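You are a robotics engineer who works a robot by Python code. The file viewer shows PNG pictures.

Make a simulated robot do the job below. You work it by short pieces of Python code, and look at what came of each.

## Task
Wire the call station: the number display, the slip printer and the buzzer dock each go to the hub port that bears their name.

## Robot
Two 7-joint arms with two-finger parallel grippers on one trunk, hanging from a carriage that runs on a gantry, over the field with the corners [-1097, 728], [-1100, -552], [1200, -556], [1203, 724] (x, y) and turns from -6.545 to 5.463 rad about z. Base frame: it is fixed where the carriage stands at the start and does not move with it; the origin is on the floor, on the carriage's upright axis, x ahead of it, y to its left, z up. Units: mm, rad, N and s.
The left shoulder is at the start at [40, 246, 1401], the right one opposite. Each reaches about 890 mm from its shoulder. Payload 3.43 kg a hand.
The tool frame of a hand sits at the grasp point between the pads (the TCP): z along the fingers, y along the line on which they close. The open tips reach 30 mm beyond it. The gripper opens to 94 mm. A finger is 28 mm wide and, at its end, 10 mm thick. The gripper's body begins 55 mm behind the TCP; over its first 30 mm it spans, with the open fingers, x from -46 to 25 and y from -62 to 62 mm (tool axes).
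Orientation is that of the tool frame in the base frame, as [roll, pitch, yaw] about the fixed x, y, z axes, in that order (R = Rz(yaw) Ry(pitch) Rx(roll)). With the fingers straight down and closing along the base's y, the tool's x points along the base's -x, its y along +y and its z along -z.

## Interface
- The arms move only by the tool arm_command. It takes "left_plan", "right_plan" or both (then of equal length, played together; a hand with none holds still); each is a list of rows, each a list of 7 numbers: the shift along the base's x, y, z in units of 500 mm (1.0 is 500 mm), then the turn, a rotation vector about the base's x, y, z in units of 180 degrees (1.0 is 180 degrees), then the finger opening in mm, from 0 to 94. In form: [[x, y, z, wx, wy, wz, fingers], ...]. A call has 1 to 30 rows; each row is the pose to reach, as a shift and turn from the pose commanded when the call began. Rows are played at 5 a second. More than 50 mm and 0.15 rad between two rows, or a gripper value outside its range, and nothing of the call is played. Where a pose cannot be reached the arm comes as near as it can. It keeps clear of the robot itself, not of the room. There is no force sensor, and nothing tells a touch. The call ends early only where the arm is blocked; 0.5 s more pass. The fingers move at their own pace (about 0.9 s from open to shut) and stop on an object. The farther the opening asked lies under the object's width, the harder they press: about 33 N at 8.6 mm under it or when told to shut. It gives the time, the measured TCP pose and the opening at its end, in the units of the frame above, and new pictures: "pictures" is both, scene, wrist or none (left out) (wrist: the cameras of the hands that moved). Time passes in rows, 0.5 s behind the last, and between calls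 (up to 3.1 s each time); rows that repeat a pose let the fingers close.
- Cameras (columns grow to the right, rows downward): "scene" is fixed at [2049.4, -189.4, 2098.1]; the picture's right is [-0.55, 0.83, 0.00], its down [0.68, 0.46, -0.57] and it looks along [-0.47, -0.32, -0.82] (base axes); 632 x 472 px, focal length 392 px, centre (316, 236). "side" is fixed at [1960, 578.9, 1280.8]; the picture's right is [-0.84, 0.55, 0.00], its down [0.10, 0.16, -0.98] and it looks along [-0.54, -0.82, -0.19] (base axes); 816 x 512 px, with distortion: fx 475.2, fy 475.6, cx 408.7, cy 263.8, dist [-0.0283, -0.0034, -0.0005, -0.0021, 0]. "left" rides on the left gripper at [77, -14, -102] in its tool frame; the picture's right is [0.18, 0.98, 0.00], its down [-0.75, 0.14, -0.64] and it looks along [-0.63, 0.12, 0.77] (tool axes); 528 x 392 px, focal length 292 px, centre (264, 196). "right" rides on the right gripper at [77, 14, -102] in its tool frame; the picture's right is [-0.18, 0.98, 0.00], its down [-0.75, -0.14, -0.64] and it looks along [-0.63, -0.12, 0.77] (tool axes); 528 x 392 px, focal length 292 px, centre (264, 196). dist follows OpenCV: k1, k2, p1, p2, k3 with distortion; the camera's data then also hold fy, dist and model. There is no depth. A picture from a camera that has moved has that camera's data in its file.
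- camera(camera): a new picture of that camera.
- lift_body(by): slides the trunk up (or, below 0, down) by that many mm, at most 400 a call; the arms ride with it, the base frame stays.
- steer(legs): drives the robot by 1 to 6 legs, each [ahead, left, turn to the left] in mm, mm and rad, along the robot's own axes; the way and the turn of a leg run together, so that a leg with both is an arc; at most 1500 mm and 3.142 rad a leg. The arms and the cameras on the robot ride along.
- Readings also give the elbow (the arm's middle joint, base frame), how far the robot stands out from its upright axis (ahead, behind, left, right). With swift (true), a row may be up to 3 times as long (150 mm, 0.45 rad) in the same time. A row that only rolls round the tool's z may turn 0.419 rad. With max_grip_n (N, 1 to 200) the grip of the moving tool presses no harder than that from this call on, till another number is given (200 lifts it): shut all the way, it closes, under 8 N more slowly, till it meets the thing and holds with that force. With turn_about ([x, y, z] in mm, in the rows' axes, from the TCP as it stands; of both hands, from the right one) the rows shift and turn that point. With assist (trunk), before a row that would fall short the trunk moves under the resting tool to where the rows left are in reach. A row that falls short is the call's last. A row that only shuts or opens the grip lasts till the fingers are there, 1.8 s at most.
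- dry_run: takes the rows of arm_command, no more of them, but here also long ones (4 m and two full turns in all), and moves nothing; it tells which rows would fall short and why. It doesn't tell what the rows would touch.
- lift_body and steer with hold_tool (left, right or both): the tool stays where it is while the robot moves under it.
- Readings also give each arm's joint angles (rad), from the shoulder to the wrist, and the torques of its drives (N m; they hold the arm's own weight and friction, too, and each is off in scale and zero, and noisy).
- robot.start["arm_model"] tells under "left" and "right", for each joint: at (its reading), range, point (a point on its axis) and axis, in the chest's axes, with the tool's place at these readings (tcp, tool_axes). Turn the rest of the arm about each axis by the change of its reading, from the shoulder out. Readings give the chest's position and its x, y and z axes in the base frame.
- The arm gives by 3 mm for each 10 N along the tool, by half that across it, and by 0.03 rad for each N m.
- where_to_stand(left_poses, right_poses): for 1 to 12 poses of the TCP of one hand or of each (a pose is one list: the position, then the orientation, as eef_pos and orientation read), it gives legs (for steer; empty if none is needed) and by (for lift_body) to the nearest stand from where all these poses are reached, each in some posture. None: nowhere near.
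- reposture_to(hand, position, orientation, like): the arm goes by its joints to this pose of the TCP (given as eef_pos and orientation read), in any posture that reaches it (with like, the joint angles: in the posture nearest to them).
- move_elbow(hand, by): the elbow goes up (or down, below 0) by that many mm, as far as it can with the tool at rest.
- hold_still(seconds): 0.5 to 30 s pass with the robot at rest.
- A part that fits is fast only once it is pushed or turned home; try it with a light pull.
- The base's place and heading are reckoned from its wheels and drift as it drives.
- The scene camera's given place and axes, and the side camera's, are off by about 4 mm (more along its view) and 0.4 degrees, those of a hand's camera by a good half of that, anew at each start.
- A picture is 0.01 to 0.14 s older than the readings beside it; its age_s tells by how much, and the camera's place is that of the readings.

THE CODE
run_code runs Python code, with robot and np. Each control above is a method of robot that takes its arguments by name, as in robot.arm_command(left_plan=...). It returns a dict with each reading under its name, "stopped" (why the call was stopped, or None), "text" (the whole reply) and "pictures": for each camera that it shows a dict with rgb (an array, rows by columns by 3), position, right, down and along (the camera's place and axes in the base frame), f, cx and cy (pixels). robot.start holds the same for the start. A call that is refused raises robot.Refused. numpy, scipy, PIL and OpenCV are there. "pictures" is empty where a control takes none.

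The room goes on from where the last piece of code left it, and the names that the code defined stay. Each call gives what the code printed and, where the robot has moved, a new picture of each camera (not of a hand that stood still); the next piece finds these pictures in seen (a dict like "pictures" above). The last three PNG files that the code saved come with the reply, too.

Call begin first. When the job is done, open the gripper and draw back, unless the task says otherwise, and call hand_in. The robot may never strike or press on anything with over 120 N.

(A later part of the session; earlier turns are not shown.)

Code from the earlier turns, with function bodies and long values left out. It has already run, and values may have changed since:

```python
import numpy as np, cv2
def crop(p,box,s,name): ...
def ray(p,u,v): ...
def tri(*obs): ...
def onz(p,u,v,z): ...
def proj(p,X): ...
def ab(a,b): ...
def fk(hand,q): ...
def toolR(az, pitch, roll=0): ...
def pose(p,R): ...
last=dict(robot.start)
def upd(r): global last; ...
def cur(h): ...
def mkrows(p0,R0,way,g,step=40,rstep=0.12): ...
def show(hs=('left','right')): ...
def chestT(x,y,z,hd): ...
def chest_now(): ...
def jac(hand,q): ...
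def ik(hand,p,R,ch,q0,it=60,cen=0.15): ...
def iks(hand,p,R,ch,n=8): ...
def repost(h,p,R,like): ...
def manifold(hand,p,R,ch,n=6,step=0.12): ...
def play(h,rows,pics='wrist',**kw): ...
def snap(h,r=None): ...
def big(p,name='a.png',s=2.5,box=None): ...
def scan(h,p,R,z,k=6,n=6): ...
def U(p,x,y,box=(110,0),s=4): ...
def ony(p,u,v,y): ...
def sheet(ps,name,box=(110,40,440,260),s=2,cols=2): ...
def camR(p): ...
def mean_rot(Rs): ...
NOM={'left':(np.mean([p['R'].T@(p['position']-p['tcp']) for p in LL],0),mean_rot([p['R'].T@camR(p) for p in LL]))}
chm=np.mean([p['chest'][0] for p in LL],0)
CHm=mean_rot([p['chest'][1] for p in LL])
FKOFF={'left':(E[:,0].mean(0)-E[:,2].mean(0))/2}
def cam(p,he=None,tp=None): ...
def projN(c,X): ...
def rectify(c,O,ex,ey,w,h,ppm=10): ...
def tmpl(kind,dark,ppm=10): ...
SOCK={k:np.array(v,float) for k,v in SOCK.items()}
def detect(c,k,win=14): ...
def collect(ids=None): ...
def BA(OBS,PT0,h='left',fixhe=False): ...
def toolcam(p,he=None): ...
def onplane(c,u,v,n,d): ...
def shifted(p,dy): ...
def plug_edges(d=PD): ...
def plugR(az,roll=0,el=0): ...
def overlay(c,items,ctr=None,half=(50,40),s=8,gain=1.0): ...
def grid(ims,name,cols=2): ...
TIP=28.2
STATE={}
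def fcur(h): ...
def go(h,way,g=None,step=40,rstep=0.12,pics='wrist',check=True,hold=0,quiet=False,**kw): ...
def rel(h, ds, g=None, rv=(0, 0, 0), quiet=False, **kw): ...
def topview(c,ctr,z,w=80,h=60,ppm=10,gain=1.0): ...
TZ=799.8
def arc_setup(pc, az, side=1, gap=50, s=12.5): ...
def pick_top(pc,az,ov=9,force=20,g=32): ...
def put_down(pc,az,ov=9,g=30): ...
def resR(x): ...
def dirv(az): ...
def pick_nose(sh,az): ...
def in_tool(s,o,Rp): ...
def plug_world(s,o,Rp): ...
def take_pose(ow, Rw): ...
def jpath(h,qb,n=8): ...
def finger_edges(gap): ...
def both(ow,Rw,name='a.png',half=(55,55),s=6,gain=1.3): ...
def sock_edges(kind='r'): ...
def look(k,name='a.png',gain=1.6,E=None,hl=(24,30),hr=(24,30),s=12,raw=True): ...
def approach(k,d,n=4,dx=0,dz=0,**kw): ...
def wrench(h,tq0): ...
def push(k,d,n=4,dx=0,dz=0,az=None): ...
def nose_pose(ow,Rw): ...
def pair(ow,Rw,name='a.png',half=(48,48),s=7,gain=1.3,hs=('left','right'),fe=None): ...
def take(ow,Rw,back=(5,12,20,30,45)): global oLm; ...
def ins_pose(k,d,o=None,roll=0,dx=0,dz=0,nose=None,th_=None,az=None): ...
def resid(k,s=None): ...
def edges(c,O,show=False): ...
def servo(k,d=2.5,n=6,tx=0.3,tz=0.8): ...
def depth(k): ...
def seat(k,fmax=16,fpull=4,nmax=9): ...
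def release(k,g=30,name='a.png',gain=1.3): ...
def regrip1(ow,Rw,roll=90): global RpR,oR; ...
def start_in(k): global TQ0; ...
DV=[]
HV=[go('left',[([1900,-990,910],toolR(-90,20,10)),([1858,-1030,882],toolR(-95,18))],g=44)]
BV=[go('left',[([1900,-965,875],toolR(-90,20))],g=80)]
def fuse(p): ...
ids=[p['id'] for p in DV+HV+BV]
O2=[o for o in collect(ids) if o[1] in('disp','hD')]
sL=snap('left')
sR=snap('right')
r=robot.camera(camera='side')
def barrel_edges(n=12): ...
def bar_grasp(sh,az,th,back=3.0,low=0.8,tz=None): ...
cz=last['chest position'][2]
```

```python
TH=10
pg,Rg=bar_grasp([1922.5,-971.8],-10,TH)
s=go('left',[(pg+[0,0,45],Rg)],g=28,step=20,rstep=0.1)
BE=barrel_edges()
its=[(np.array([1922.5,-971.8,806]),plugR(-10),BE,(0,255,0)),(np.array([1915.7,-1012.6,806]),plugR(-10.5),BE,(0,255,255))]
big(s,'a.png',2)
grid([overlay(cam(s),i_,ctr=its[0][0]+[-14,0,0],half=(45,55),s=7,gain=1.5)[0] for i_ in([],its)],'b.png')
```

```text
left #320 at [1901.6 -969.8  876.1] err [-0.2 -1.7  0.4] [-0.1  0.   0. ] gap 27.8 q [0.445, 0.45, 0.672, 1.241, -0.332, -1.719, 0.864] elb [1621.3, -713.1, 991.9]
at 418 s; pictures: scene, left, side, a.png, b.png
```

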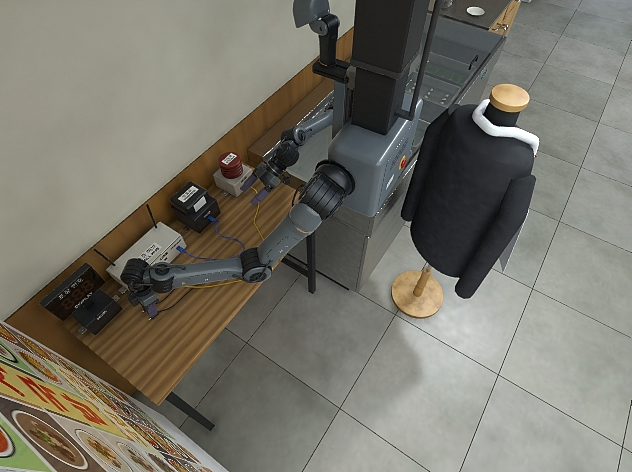

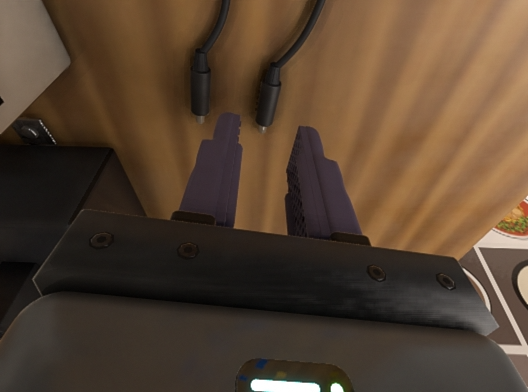

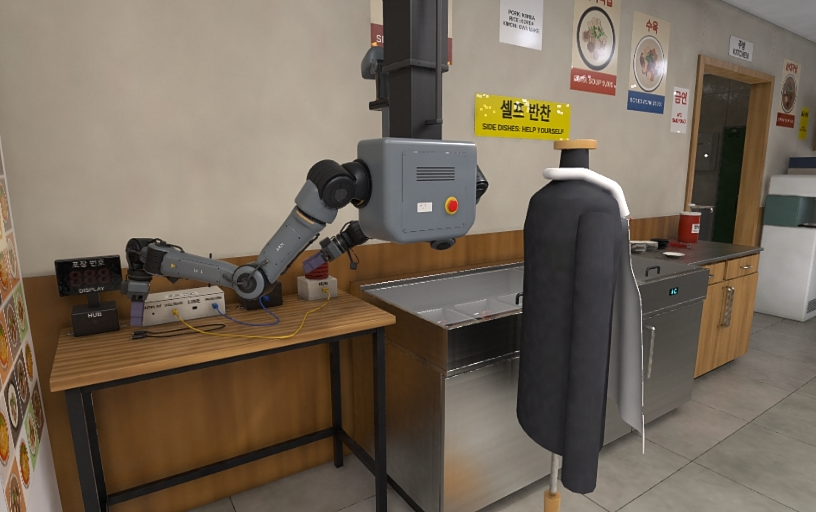

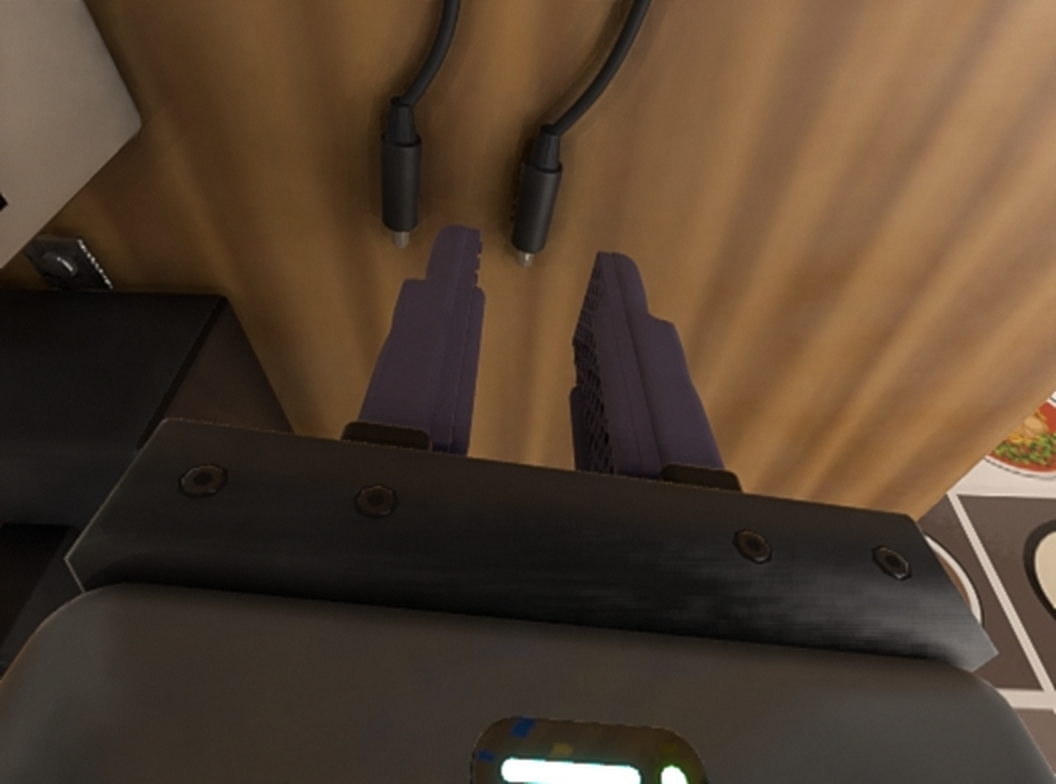

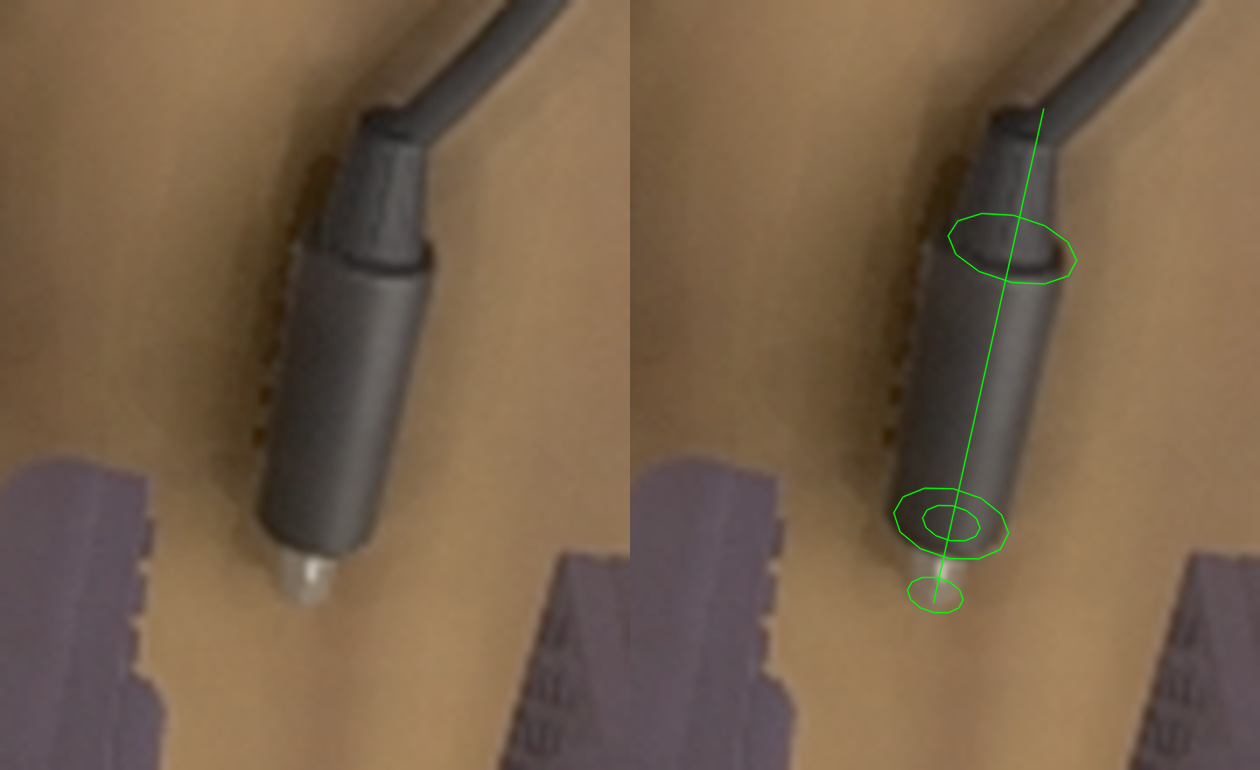

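```python
sh2=np.array([1922.5,-972.2,806]);az2=-8
pg,Rg=bar_grasp(sh2,az2,TH,back=3.0,low=0.8)
s1=go('left',[(pg+[0,0,12],Rg)],g=26,step=12,hold=1)
s2=go('left',[(pg+[0,0,3],Rg)],step=4,hold=1)
TQ0=np.array(last['left_joint torques'])
its=[(sh2,plugR(az2),BE,(0,255,0))]
grid([overlay(cam(p),i_,ctr=sh2+[-14,0,0],half=(45,55),s=5,gain=1.5)[0] for p in (s1,s2) for i_ in([],its)],'b.png')
print(pg)
```

```text
left #321 at [1902.3 -968.7  841.5] err [ 0.7  0.5 -1.2] [ 0.3 -0.1 -0.4] gap 26.1 q [0.415, 0.457, 0.639, 1.173, -0.298, -1.635, 0.892] elb [1619.6, -704.9, 989.2]
left #322 at [1901.4 -969.4  833.6] err [-0.2 -0.1 -0.1] [ 0.3 -0.2  0.2] gap 26.1 q [0.41, 0.457, 0.63, 1.157, -0.288, -1.616, 0.901] elb [1623.3, -705.7, 988.7]
[1901.61197607 -969.26437968  830.69846422]
at 420 s; pictures: scene, left, side, b.png
```

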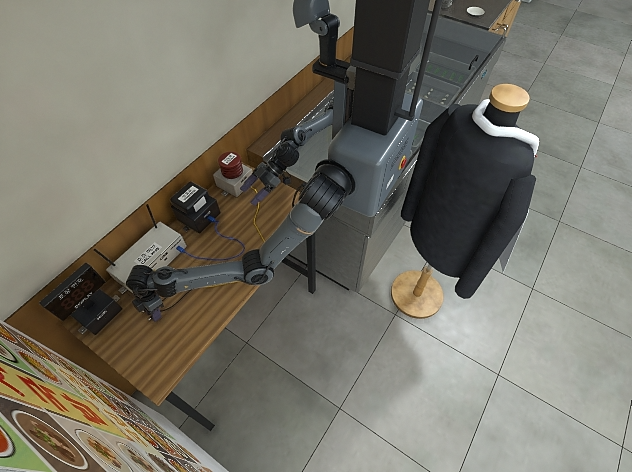

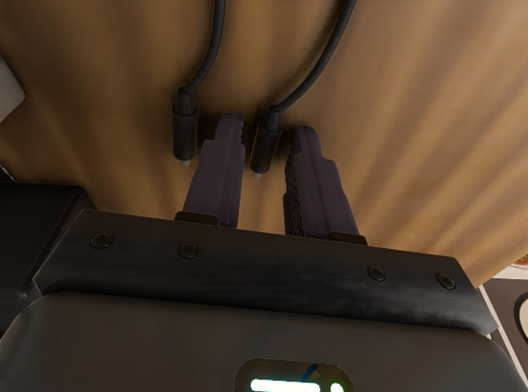

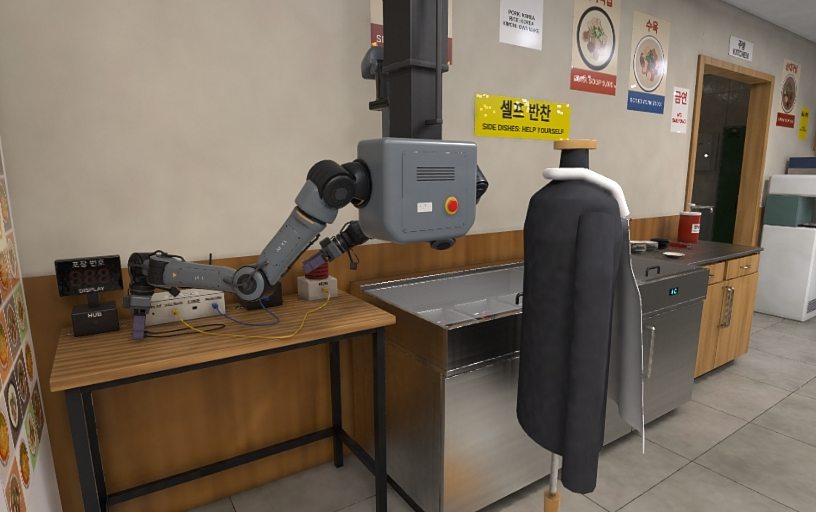

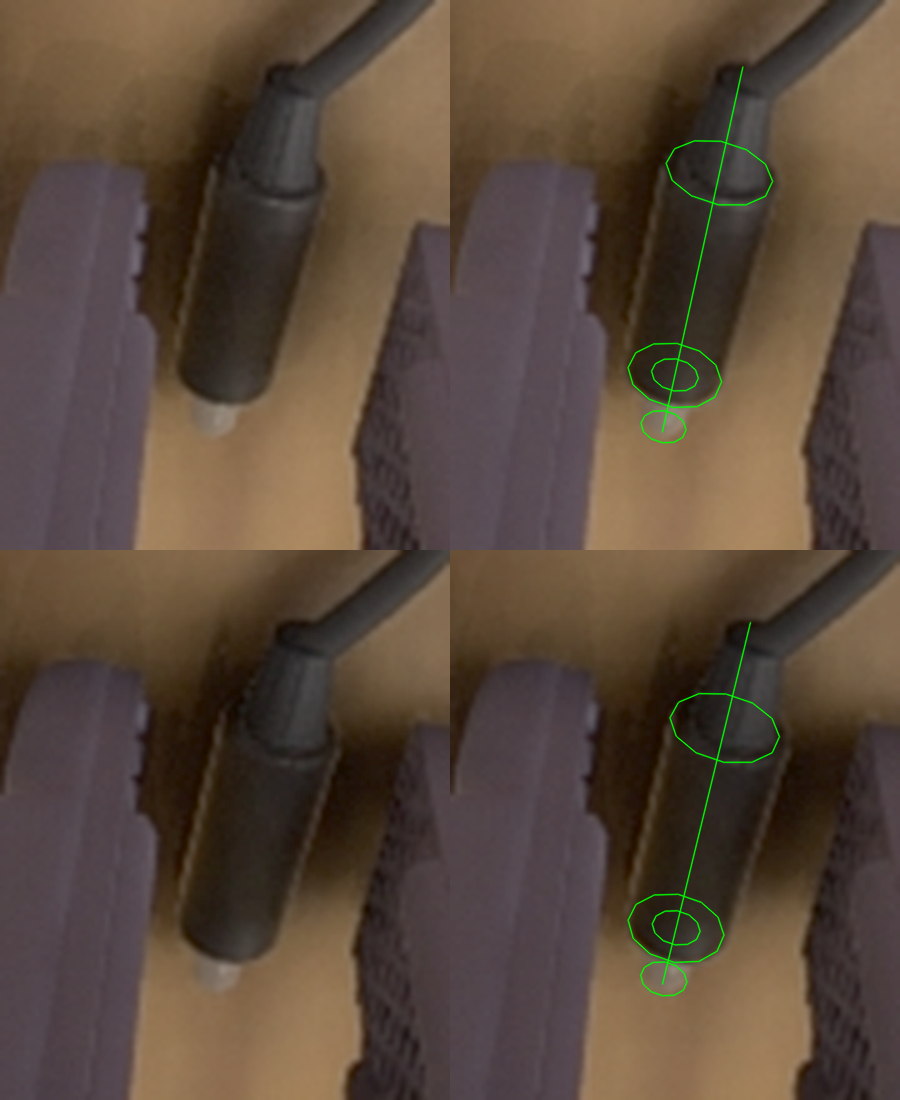

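```python
for dz in (1.6,1.5):
    s=rel('left',[[0,0,-dz]]*2,quiet=True);print(fcur('left')[0].round(2),wrench('left',TQ0))
grid([overlay(cam(p),i_,ctr=sh2+[-14,0,0],half=(45,55),s=6,gain=1.8)[0] for p in (s,) for i_ in([],its)],'b.png')
```

```text
[1901.67 -969.85  832.12] [ 0.5  0.5 -0.8]
[1902.27 -969.73  832.07] [ 0.9  0.4 -2.8]
at 421 s; pictures: scene, side, b.png
```

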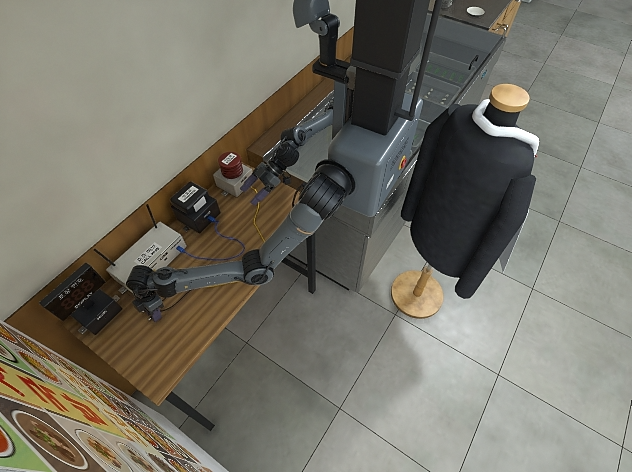

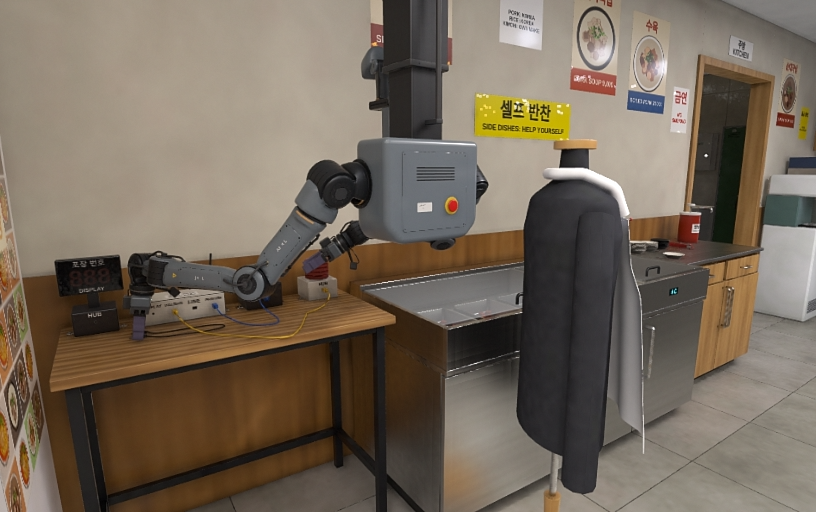

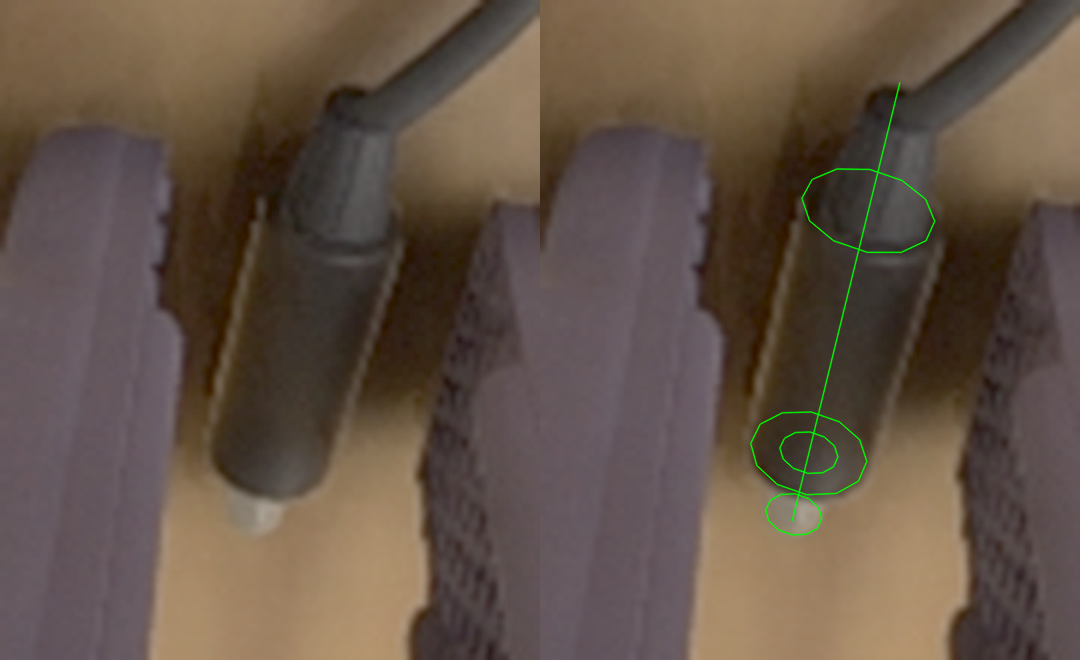

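```python
b=-dirv(az2)*1.6
s=rel('left',[[0,0,2.0],b+[0,0,2.0],b+[0,0,1.4],b+[0,0,1.4]],quiet=True);print(fcur('left')[0].round(2),wrench('left',TQ0))
sA=s
sB=rel('left',[[0,0,0]]*4,g=0,max_grip_n=40);print(wrench('left',TQ0))
sC=rel('left',[[0,0,2],[0,0,5],[0,0,10],[0,0,15]])
o,Rp=in_tool(sA,sh2,plugR(az2));print(o.round(2),Rp.round(3))
its_t=[(o,Rp,BE,(0,255,0))]
grid([overlay(toolcam(p),i_,ctr=o+[14,0,0],half=(35,45),s=6,gain=1.8)[0] for i_ in([],its_t) for p in (sA,sB,sC)],'b.png',3)
```

```text
[1900.42 -968.52  833.63] [-0.5  0.9 -0.4]
left #326 at [1900.7 -968.7  833.2] gap 10.7 tq [14.0, 13.6, 0.83, 10.38, 0.04, 0.02, -0.05]
[ 0.   0.3 -0.9]
left #327 at [1900.7 -967.9  847.3] gap 10.7 tq [14.44, 14.22, 0.25, 10.48, 0.06, 0.06, -0.03]
[-17.19  -0.77  31.12] [[-0.985 -0.002 -0.175]
 [-0.003  1.     0.005]
 [ 0.175  0.005 -0.984]]
at 425 s; pictures: scene, left, side, b.png
```

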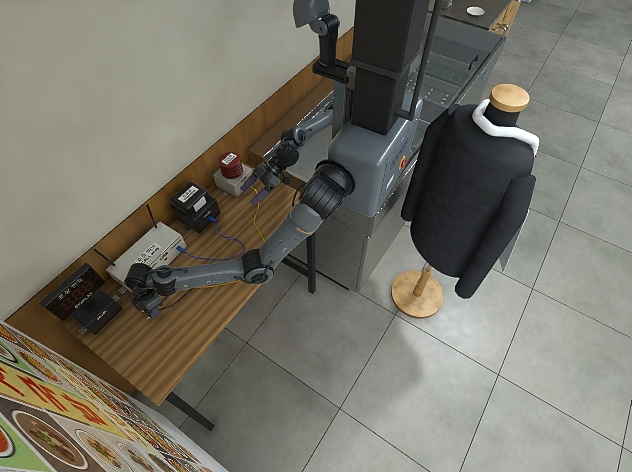

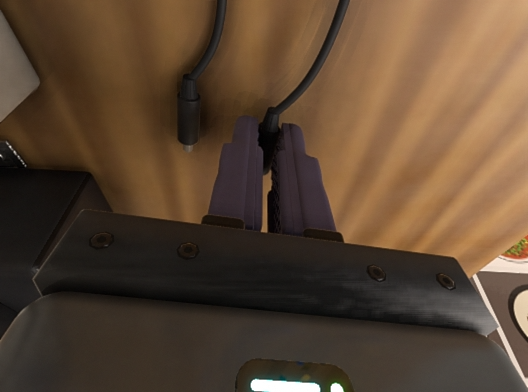

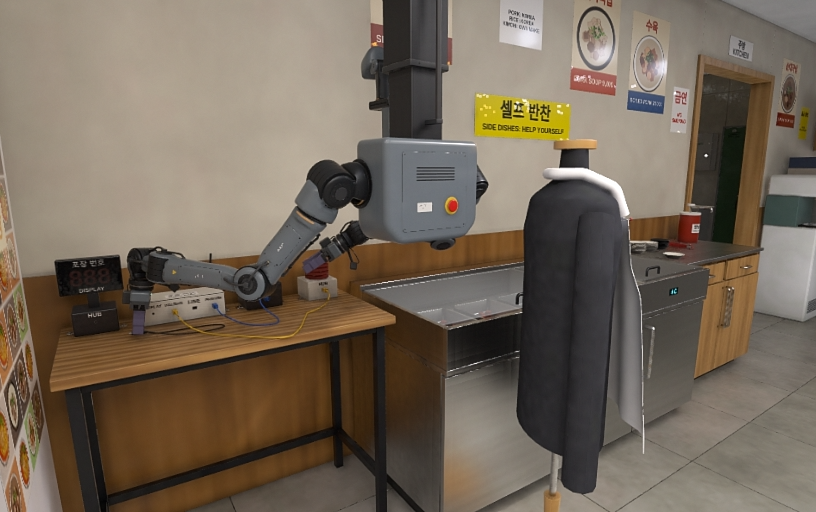

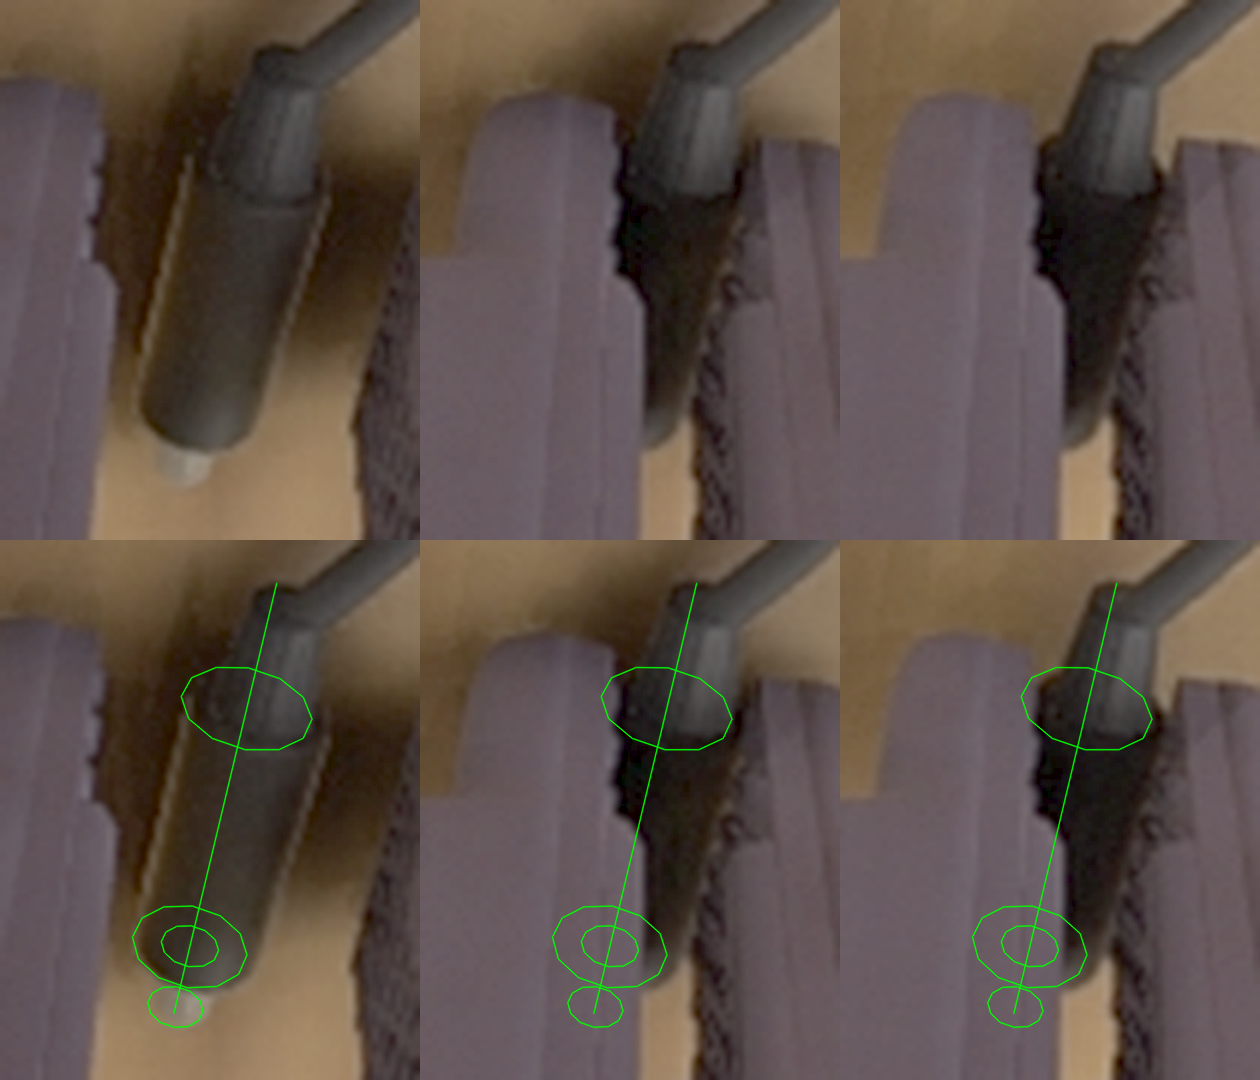

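```python
NOSE=9.5
oLm=np.array([-17.2,0.2,31.0]);RLnom=toolR(0,TH).T@np.eye(3)
print(RLnom.round(3))
p0,R0_=fcur('left')
p1,R1=ins_pose('disp',35,roll=30,dx=-22,dz=12)
print(p1)
s=go('left',[(p0+[5,0,30],R0_),(p1,R1)],step=15,rstep=0.08,hold=1)
V=[s]
big(s,'a.png',2)
```

```text
[[-0.985  0.    -0.174]
 [ 0.     1.     0.   ]
 [ 0.174  0.    -0.985]]
[ 1973.48898559 -1014.72994537   876.65232428]
left #328 at [ 1972.6 -1015.1   876.8] err [-0.9 -0.4  0.1] [-0.5  0.1 -0.3] gap 10.7 q [0.431, 0.829, 0.162, 1.004, -0.723, -1.119, 0.175] elb [1708.3, -679.3, 1058.4]
at 430 s; pictures: scene, left, side, a.png
```

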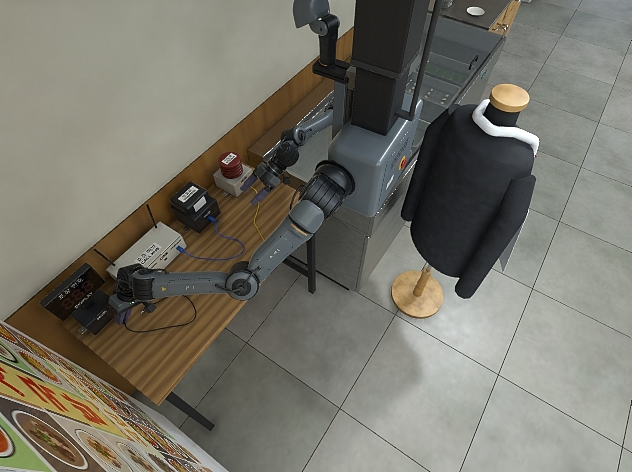

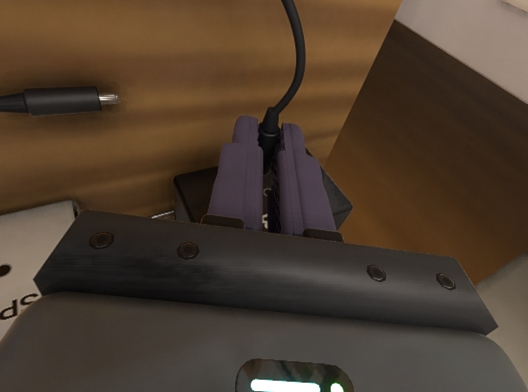

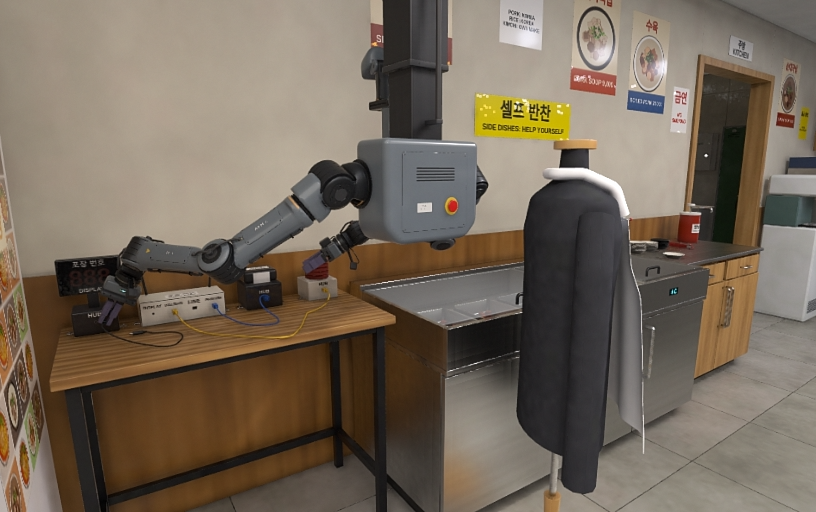

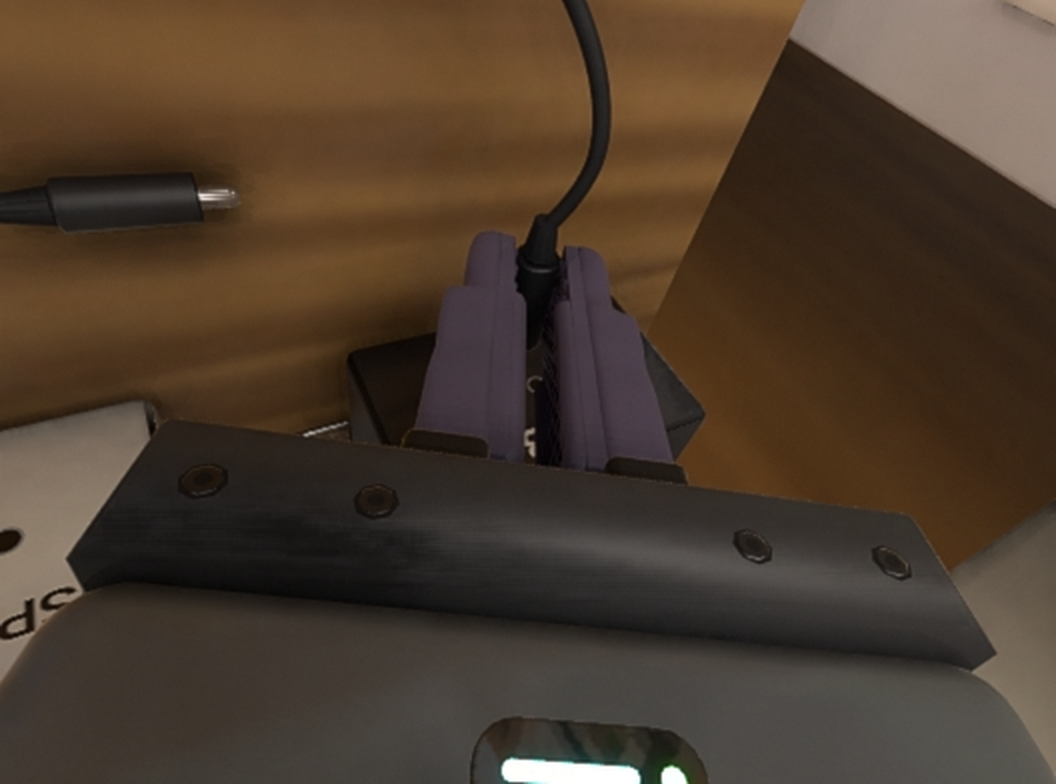

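```python
def sockview(ps,k,name='b.png',half=(16,22),s=14,gain=2.2):
    its=[(SOCK[k],np.eye(3),sock_edges('c'),(255,60,60))]
    grid([overlay(cam(p),i_,ctr=SOCK[k],half=half,s=s,gain=gain)[0] for i_ in([],its) for p in ps],name,len(ps))
p2,R2=ins_pose('disp',6,roll=30)
s=go('left',[(p2-R2[:,1]*7-R2[:,2]*6,R2)],step=10,rstep=0.08,hold=1)
V.append(s)
sockview(V,'disp')
print([detect(cam(p),'disp',8)[1:3] for p in V])
```

```text
left #329 at [ 1986.9 -1043.3   865.5] err [ 0.6 -0.6 -0.8] [-0.1 -0.1  0.3] gap 10.7 q [0.609, 0.817, -0.002, 0.784, -0.567, -1.047, 0.052] elb [1705.0, -718.7, 1075.6]
[(0.3812369108200073, array([ 2008.4, -1081.6,   842.1])), (0.4043436646461487, array([ 2008.5, -1081.6,   841.6]))]
at 431 s; pictures: scene, left, side, b.png
```

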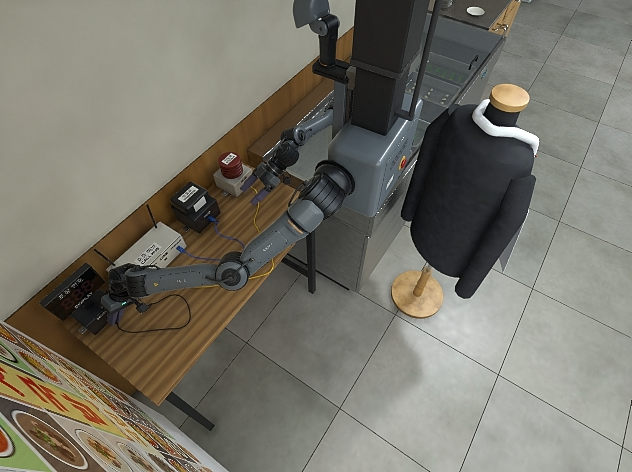

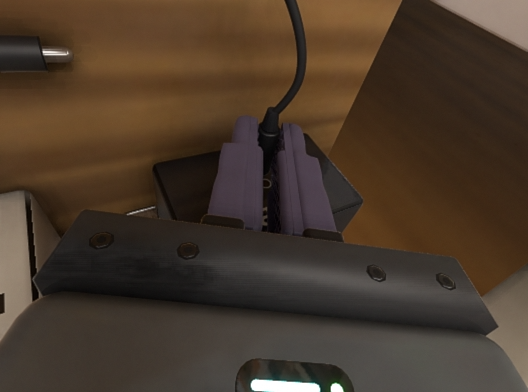

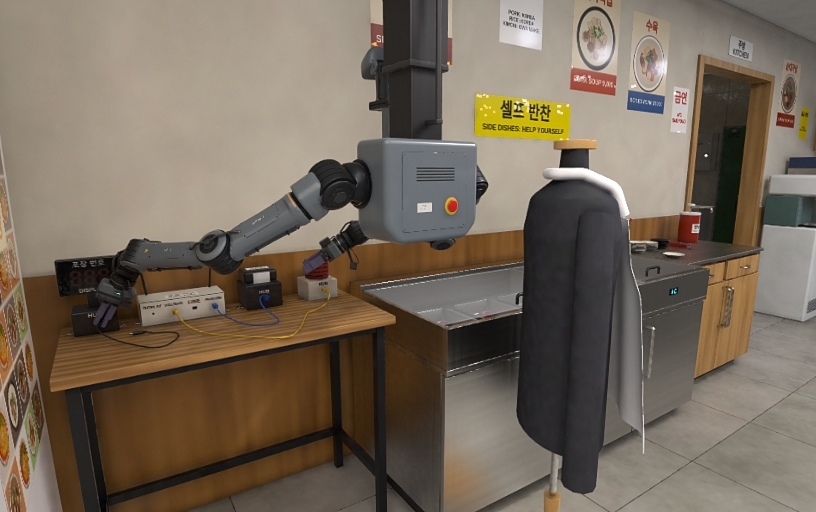

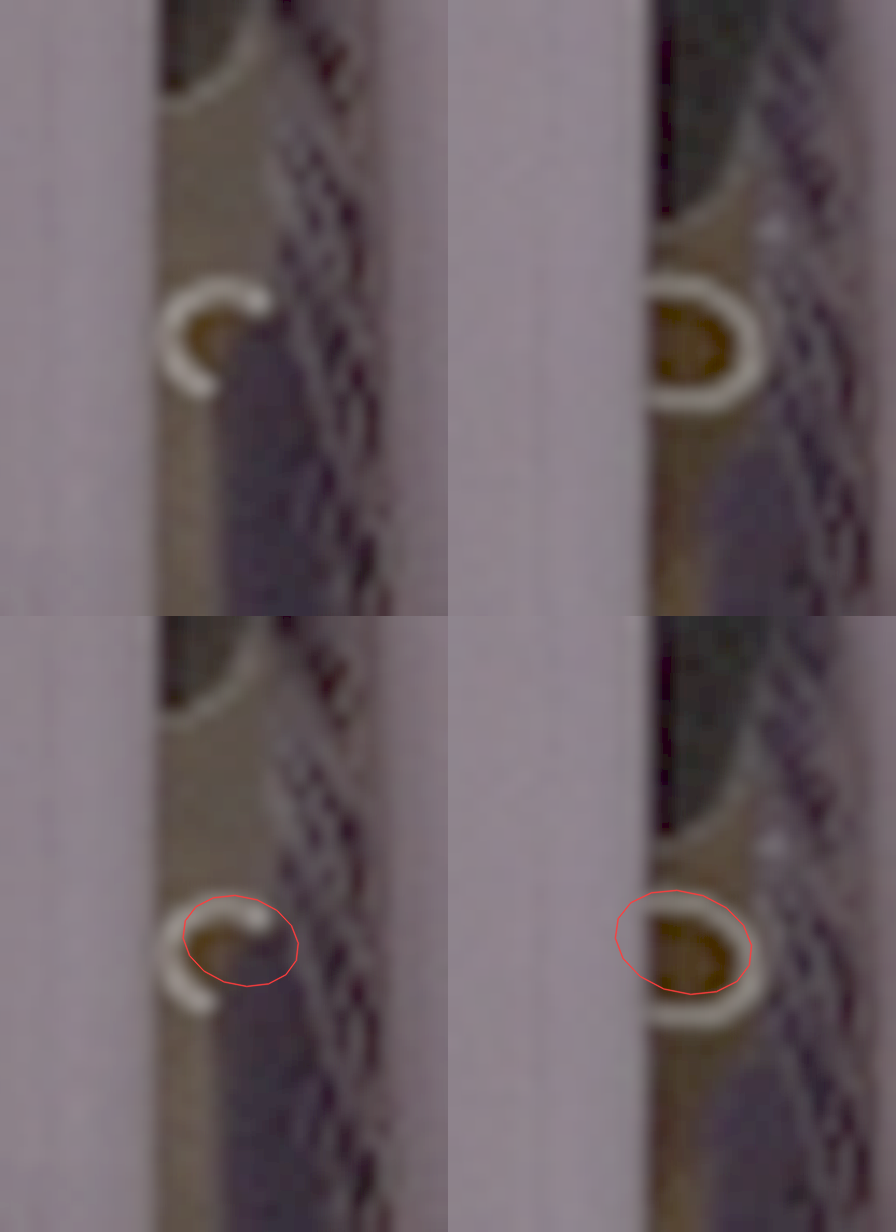

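```python
SOCK['disp']=np.array([2008.5,-1081.6,841.6])
BE=barrel_edges(24)
oLm=np.array([-17.2,0.35,31.0])
its_t=[(oLm,RLnom,BE,(0,255,0))]
grid([overlay(toolcam(p),i_,ctr=oLm+[17,0,-2],half=(18,40),s=9,gain=2.0)[0] for i_ in([],its_t) for p in (sA,sC,V[0],V[1])],'b.png',4)
```

```text
at 431 s; pictures: b.png
```

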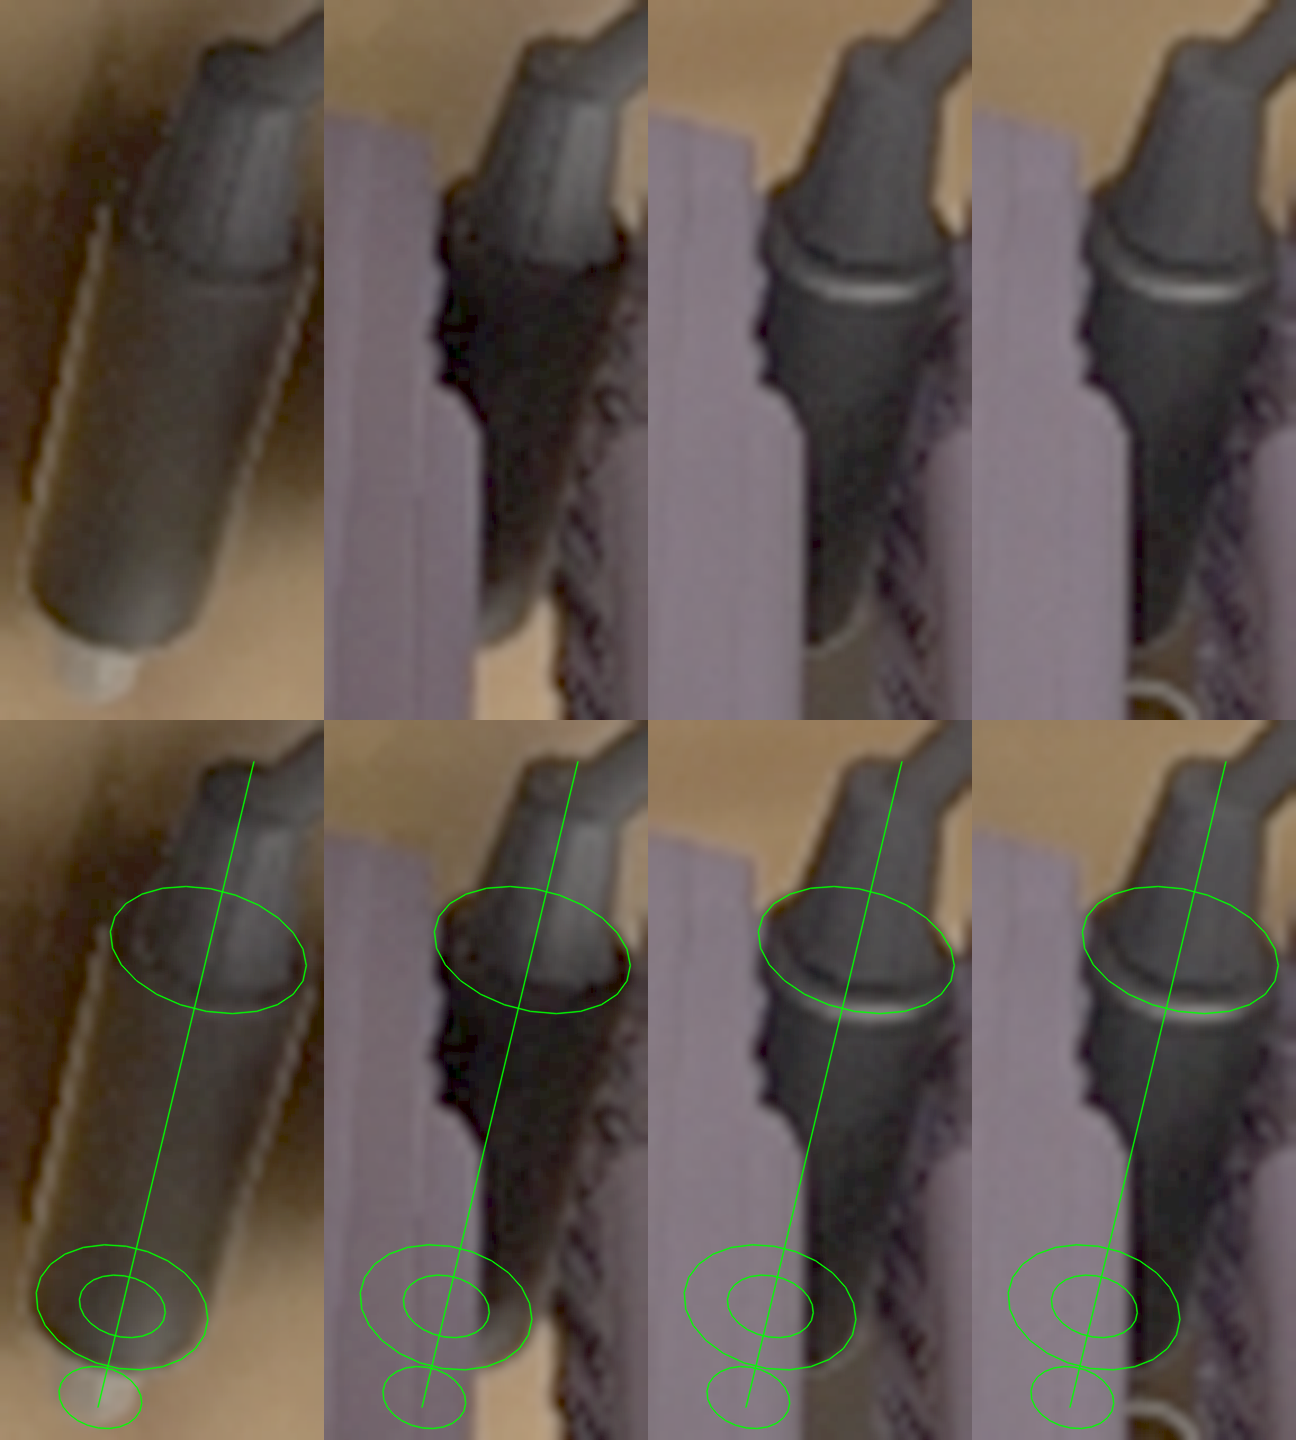

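```python
p2,R2=ins_pose('disp',4,roll=30)
s=go('left',[(p2,R2)],step=4,rstep=0.05,hold=1)
def tipoff(k):
    ow,Rw=plug_world(STATE['left'],oLm,RLnom);return ow+Rw[:,0]*NOSE-SOCK[k],Rw[:,0]
for i in range(3):
    e,a=tipoff('disp');print(e.round(2),a.round(3))
    if abs(e[0])<0.35 and abs(e[2])<0.35:break
    s=rel('left',[np.array([-e[0],min(0,2.5-e[1]),-e[2]])]*2,quiet=True)
print(tipoff('disp'))
def ovl(k,ps,name='b.png',gain=2.0,half=(30,36),s=10):
    ims=[]
    for p in ps:
        ow,Rw=plug_world(p,oLm,RLnom)
        its=[(ow,Rw,BE,(0,255,0)),(SOCK[k],np.eye(3),sock_edges('c'),(255,60,60))]
        ims+=[overlay(cam(p),i_,ctr=ow-Rw[:,0]*5,half=half,s=s,gain=gain)[0] for i_ in([],its)]
    grid(ims,name,2)
ovl('disp',[s])
```

```text
left #330 at [ 1994.2 -1044.6   866.1] err [-0.3  1.1  0.8] [ 0.4  0.2 -0.2] gap 10.7 q [0.658, 0.819, -0.028, 0.716, -0.55, -1.023, 0.007] elb [1703.6, -724.5, 1085.8]
[-0.46  5.22  0.54] [-0.006 -1.    -0.006]
[-0.58  2.11  0.56] [-0.007 -1.    -0.006]
[ 1.56  2.61 -1.19] [-0.006 -1.    -0.007]
(array([-1.66881142,  2.16314271,  0.54277782]), array([-0.00693282, -0.99996513, -0.00465504]))
at 434 s; pictures: scene, left, side, b.png
```

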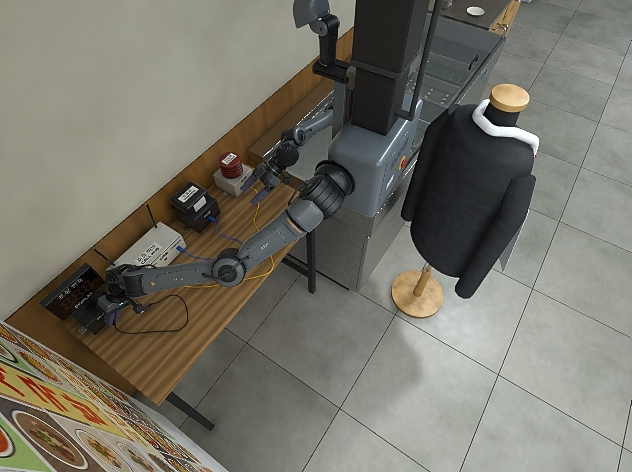

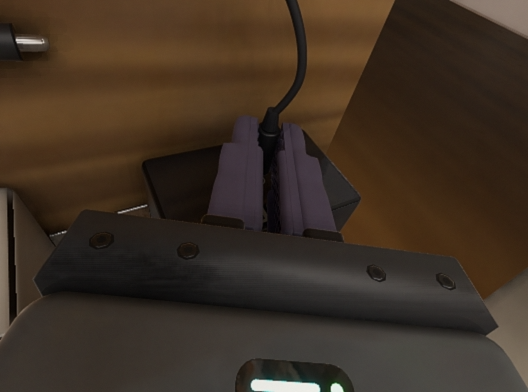

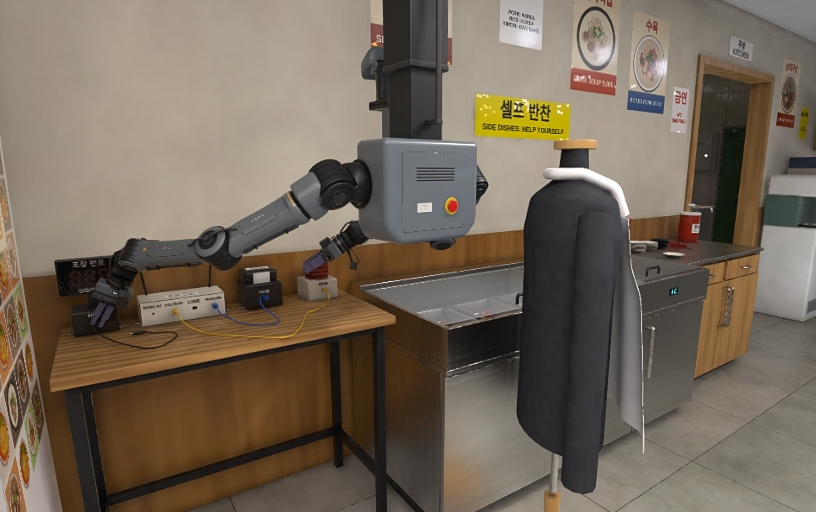

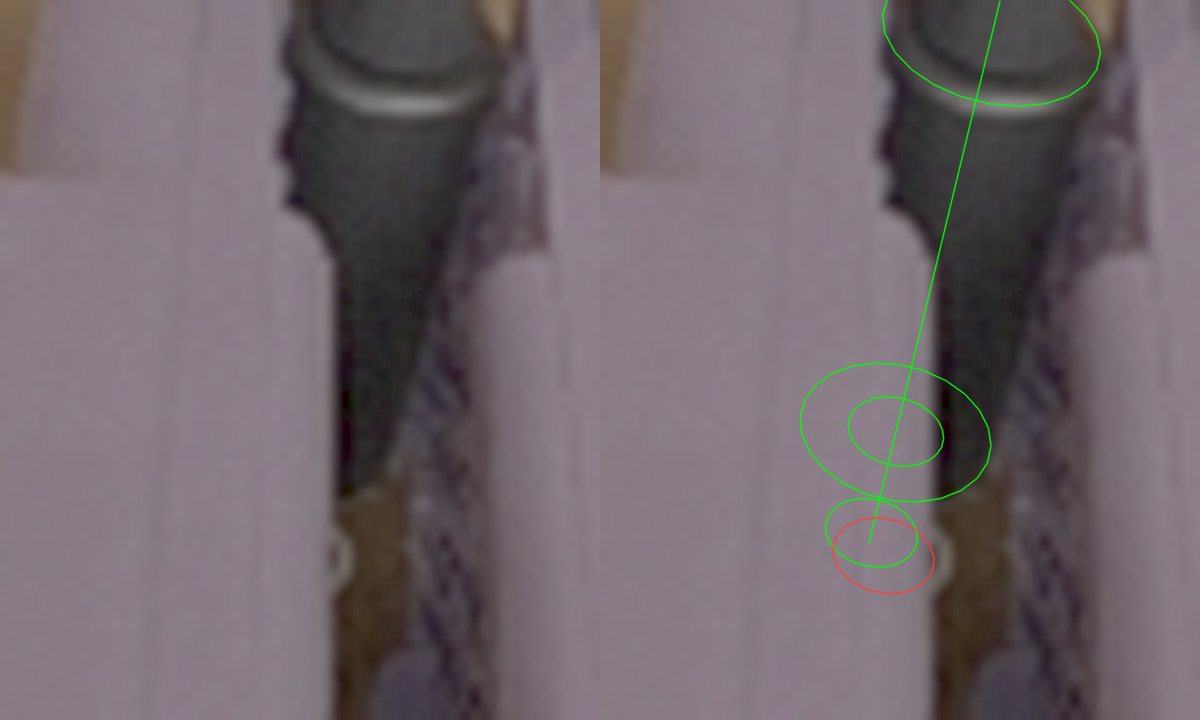

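```python
TQ0=np.array(last['left_joint torques'])
s=rel('left',[[1.0,0,-0.6]]*3,quiet=True);print(tipoff('disp')[0].round(2),wrench('left',TQ0))
TQ0=np.array(last['left_joint torques'])
for i in range(4):
    s=push('disp',2.0,n=2)
    if wrench('left',TQ0)[1]<-6: break
ovl('disp',[s])
```

```text
[-0.58  2.08  0.33] [ 0.9 -0.2  0.6]
#335 shoulder rel socket [-0.1  9.4 -0.5] F [ 0.1 -1.1 -1. ] gap 10.7
#336 shoulder rel socket [-1.1  7.4 -0.7] F [-0.7 -1.2 -0.7] gap 10.7
#337 shoulder rel socket [ 0.6  6.4 -0.6] F [-1.7 -2.4  0.1] gap 10.7
#338 shoulder rel socket [ 1.   5.3 -1.7] F [-3.1 -2.5  1.4] gap 10.7
at 437 s; pictures: scene, left, side, b.png
```

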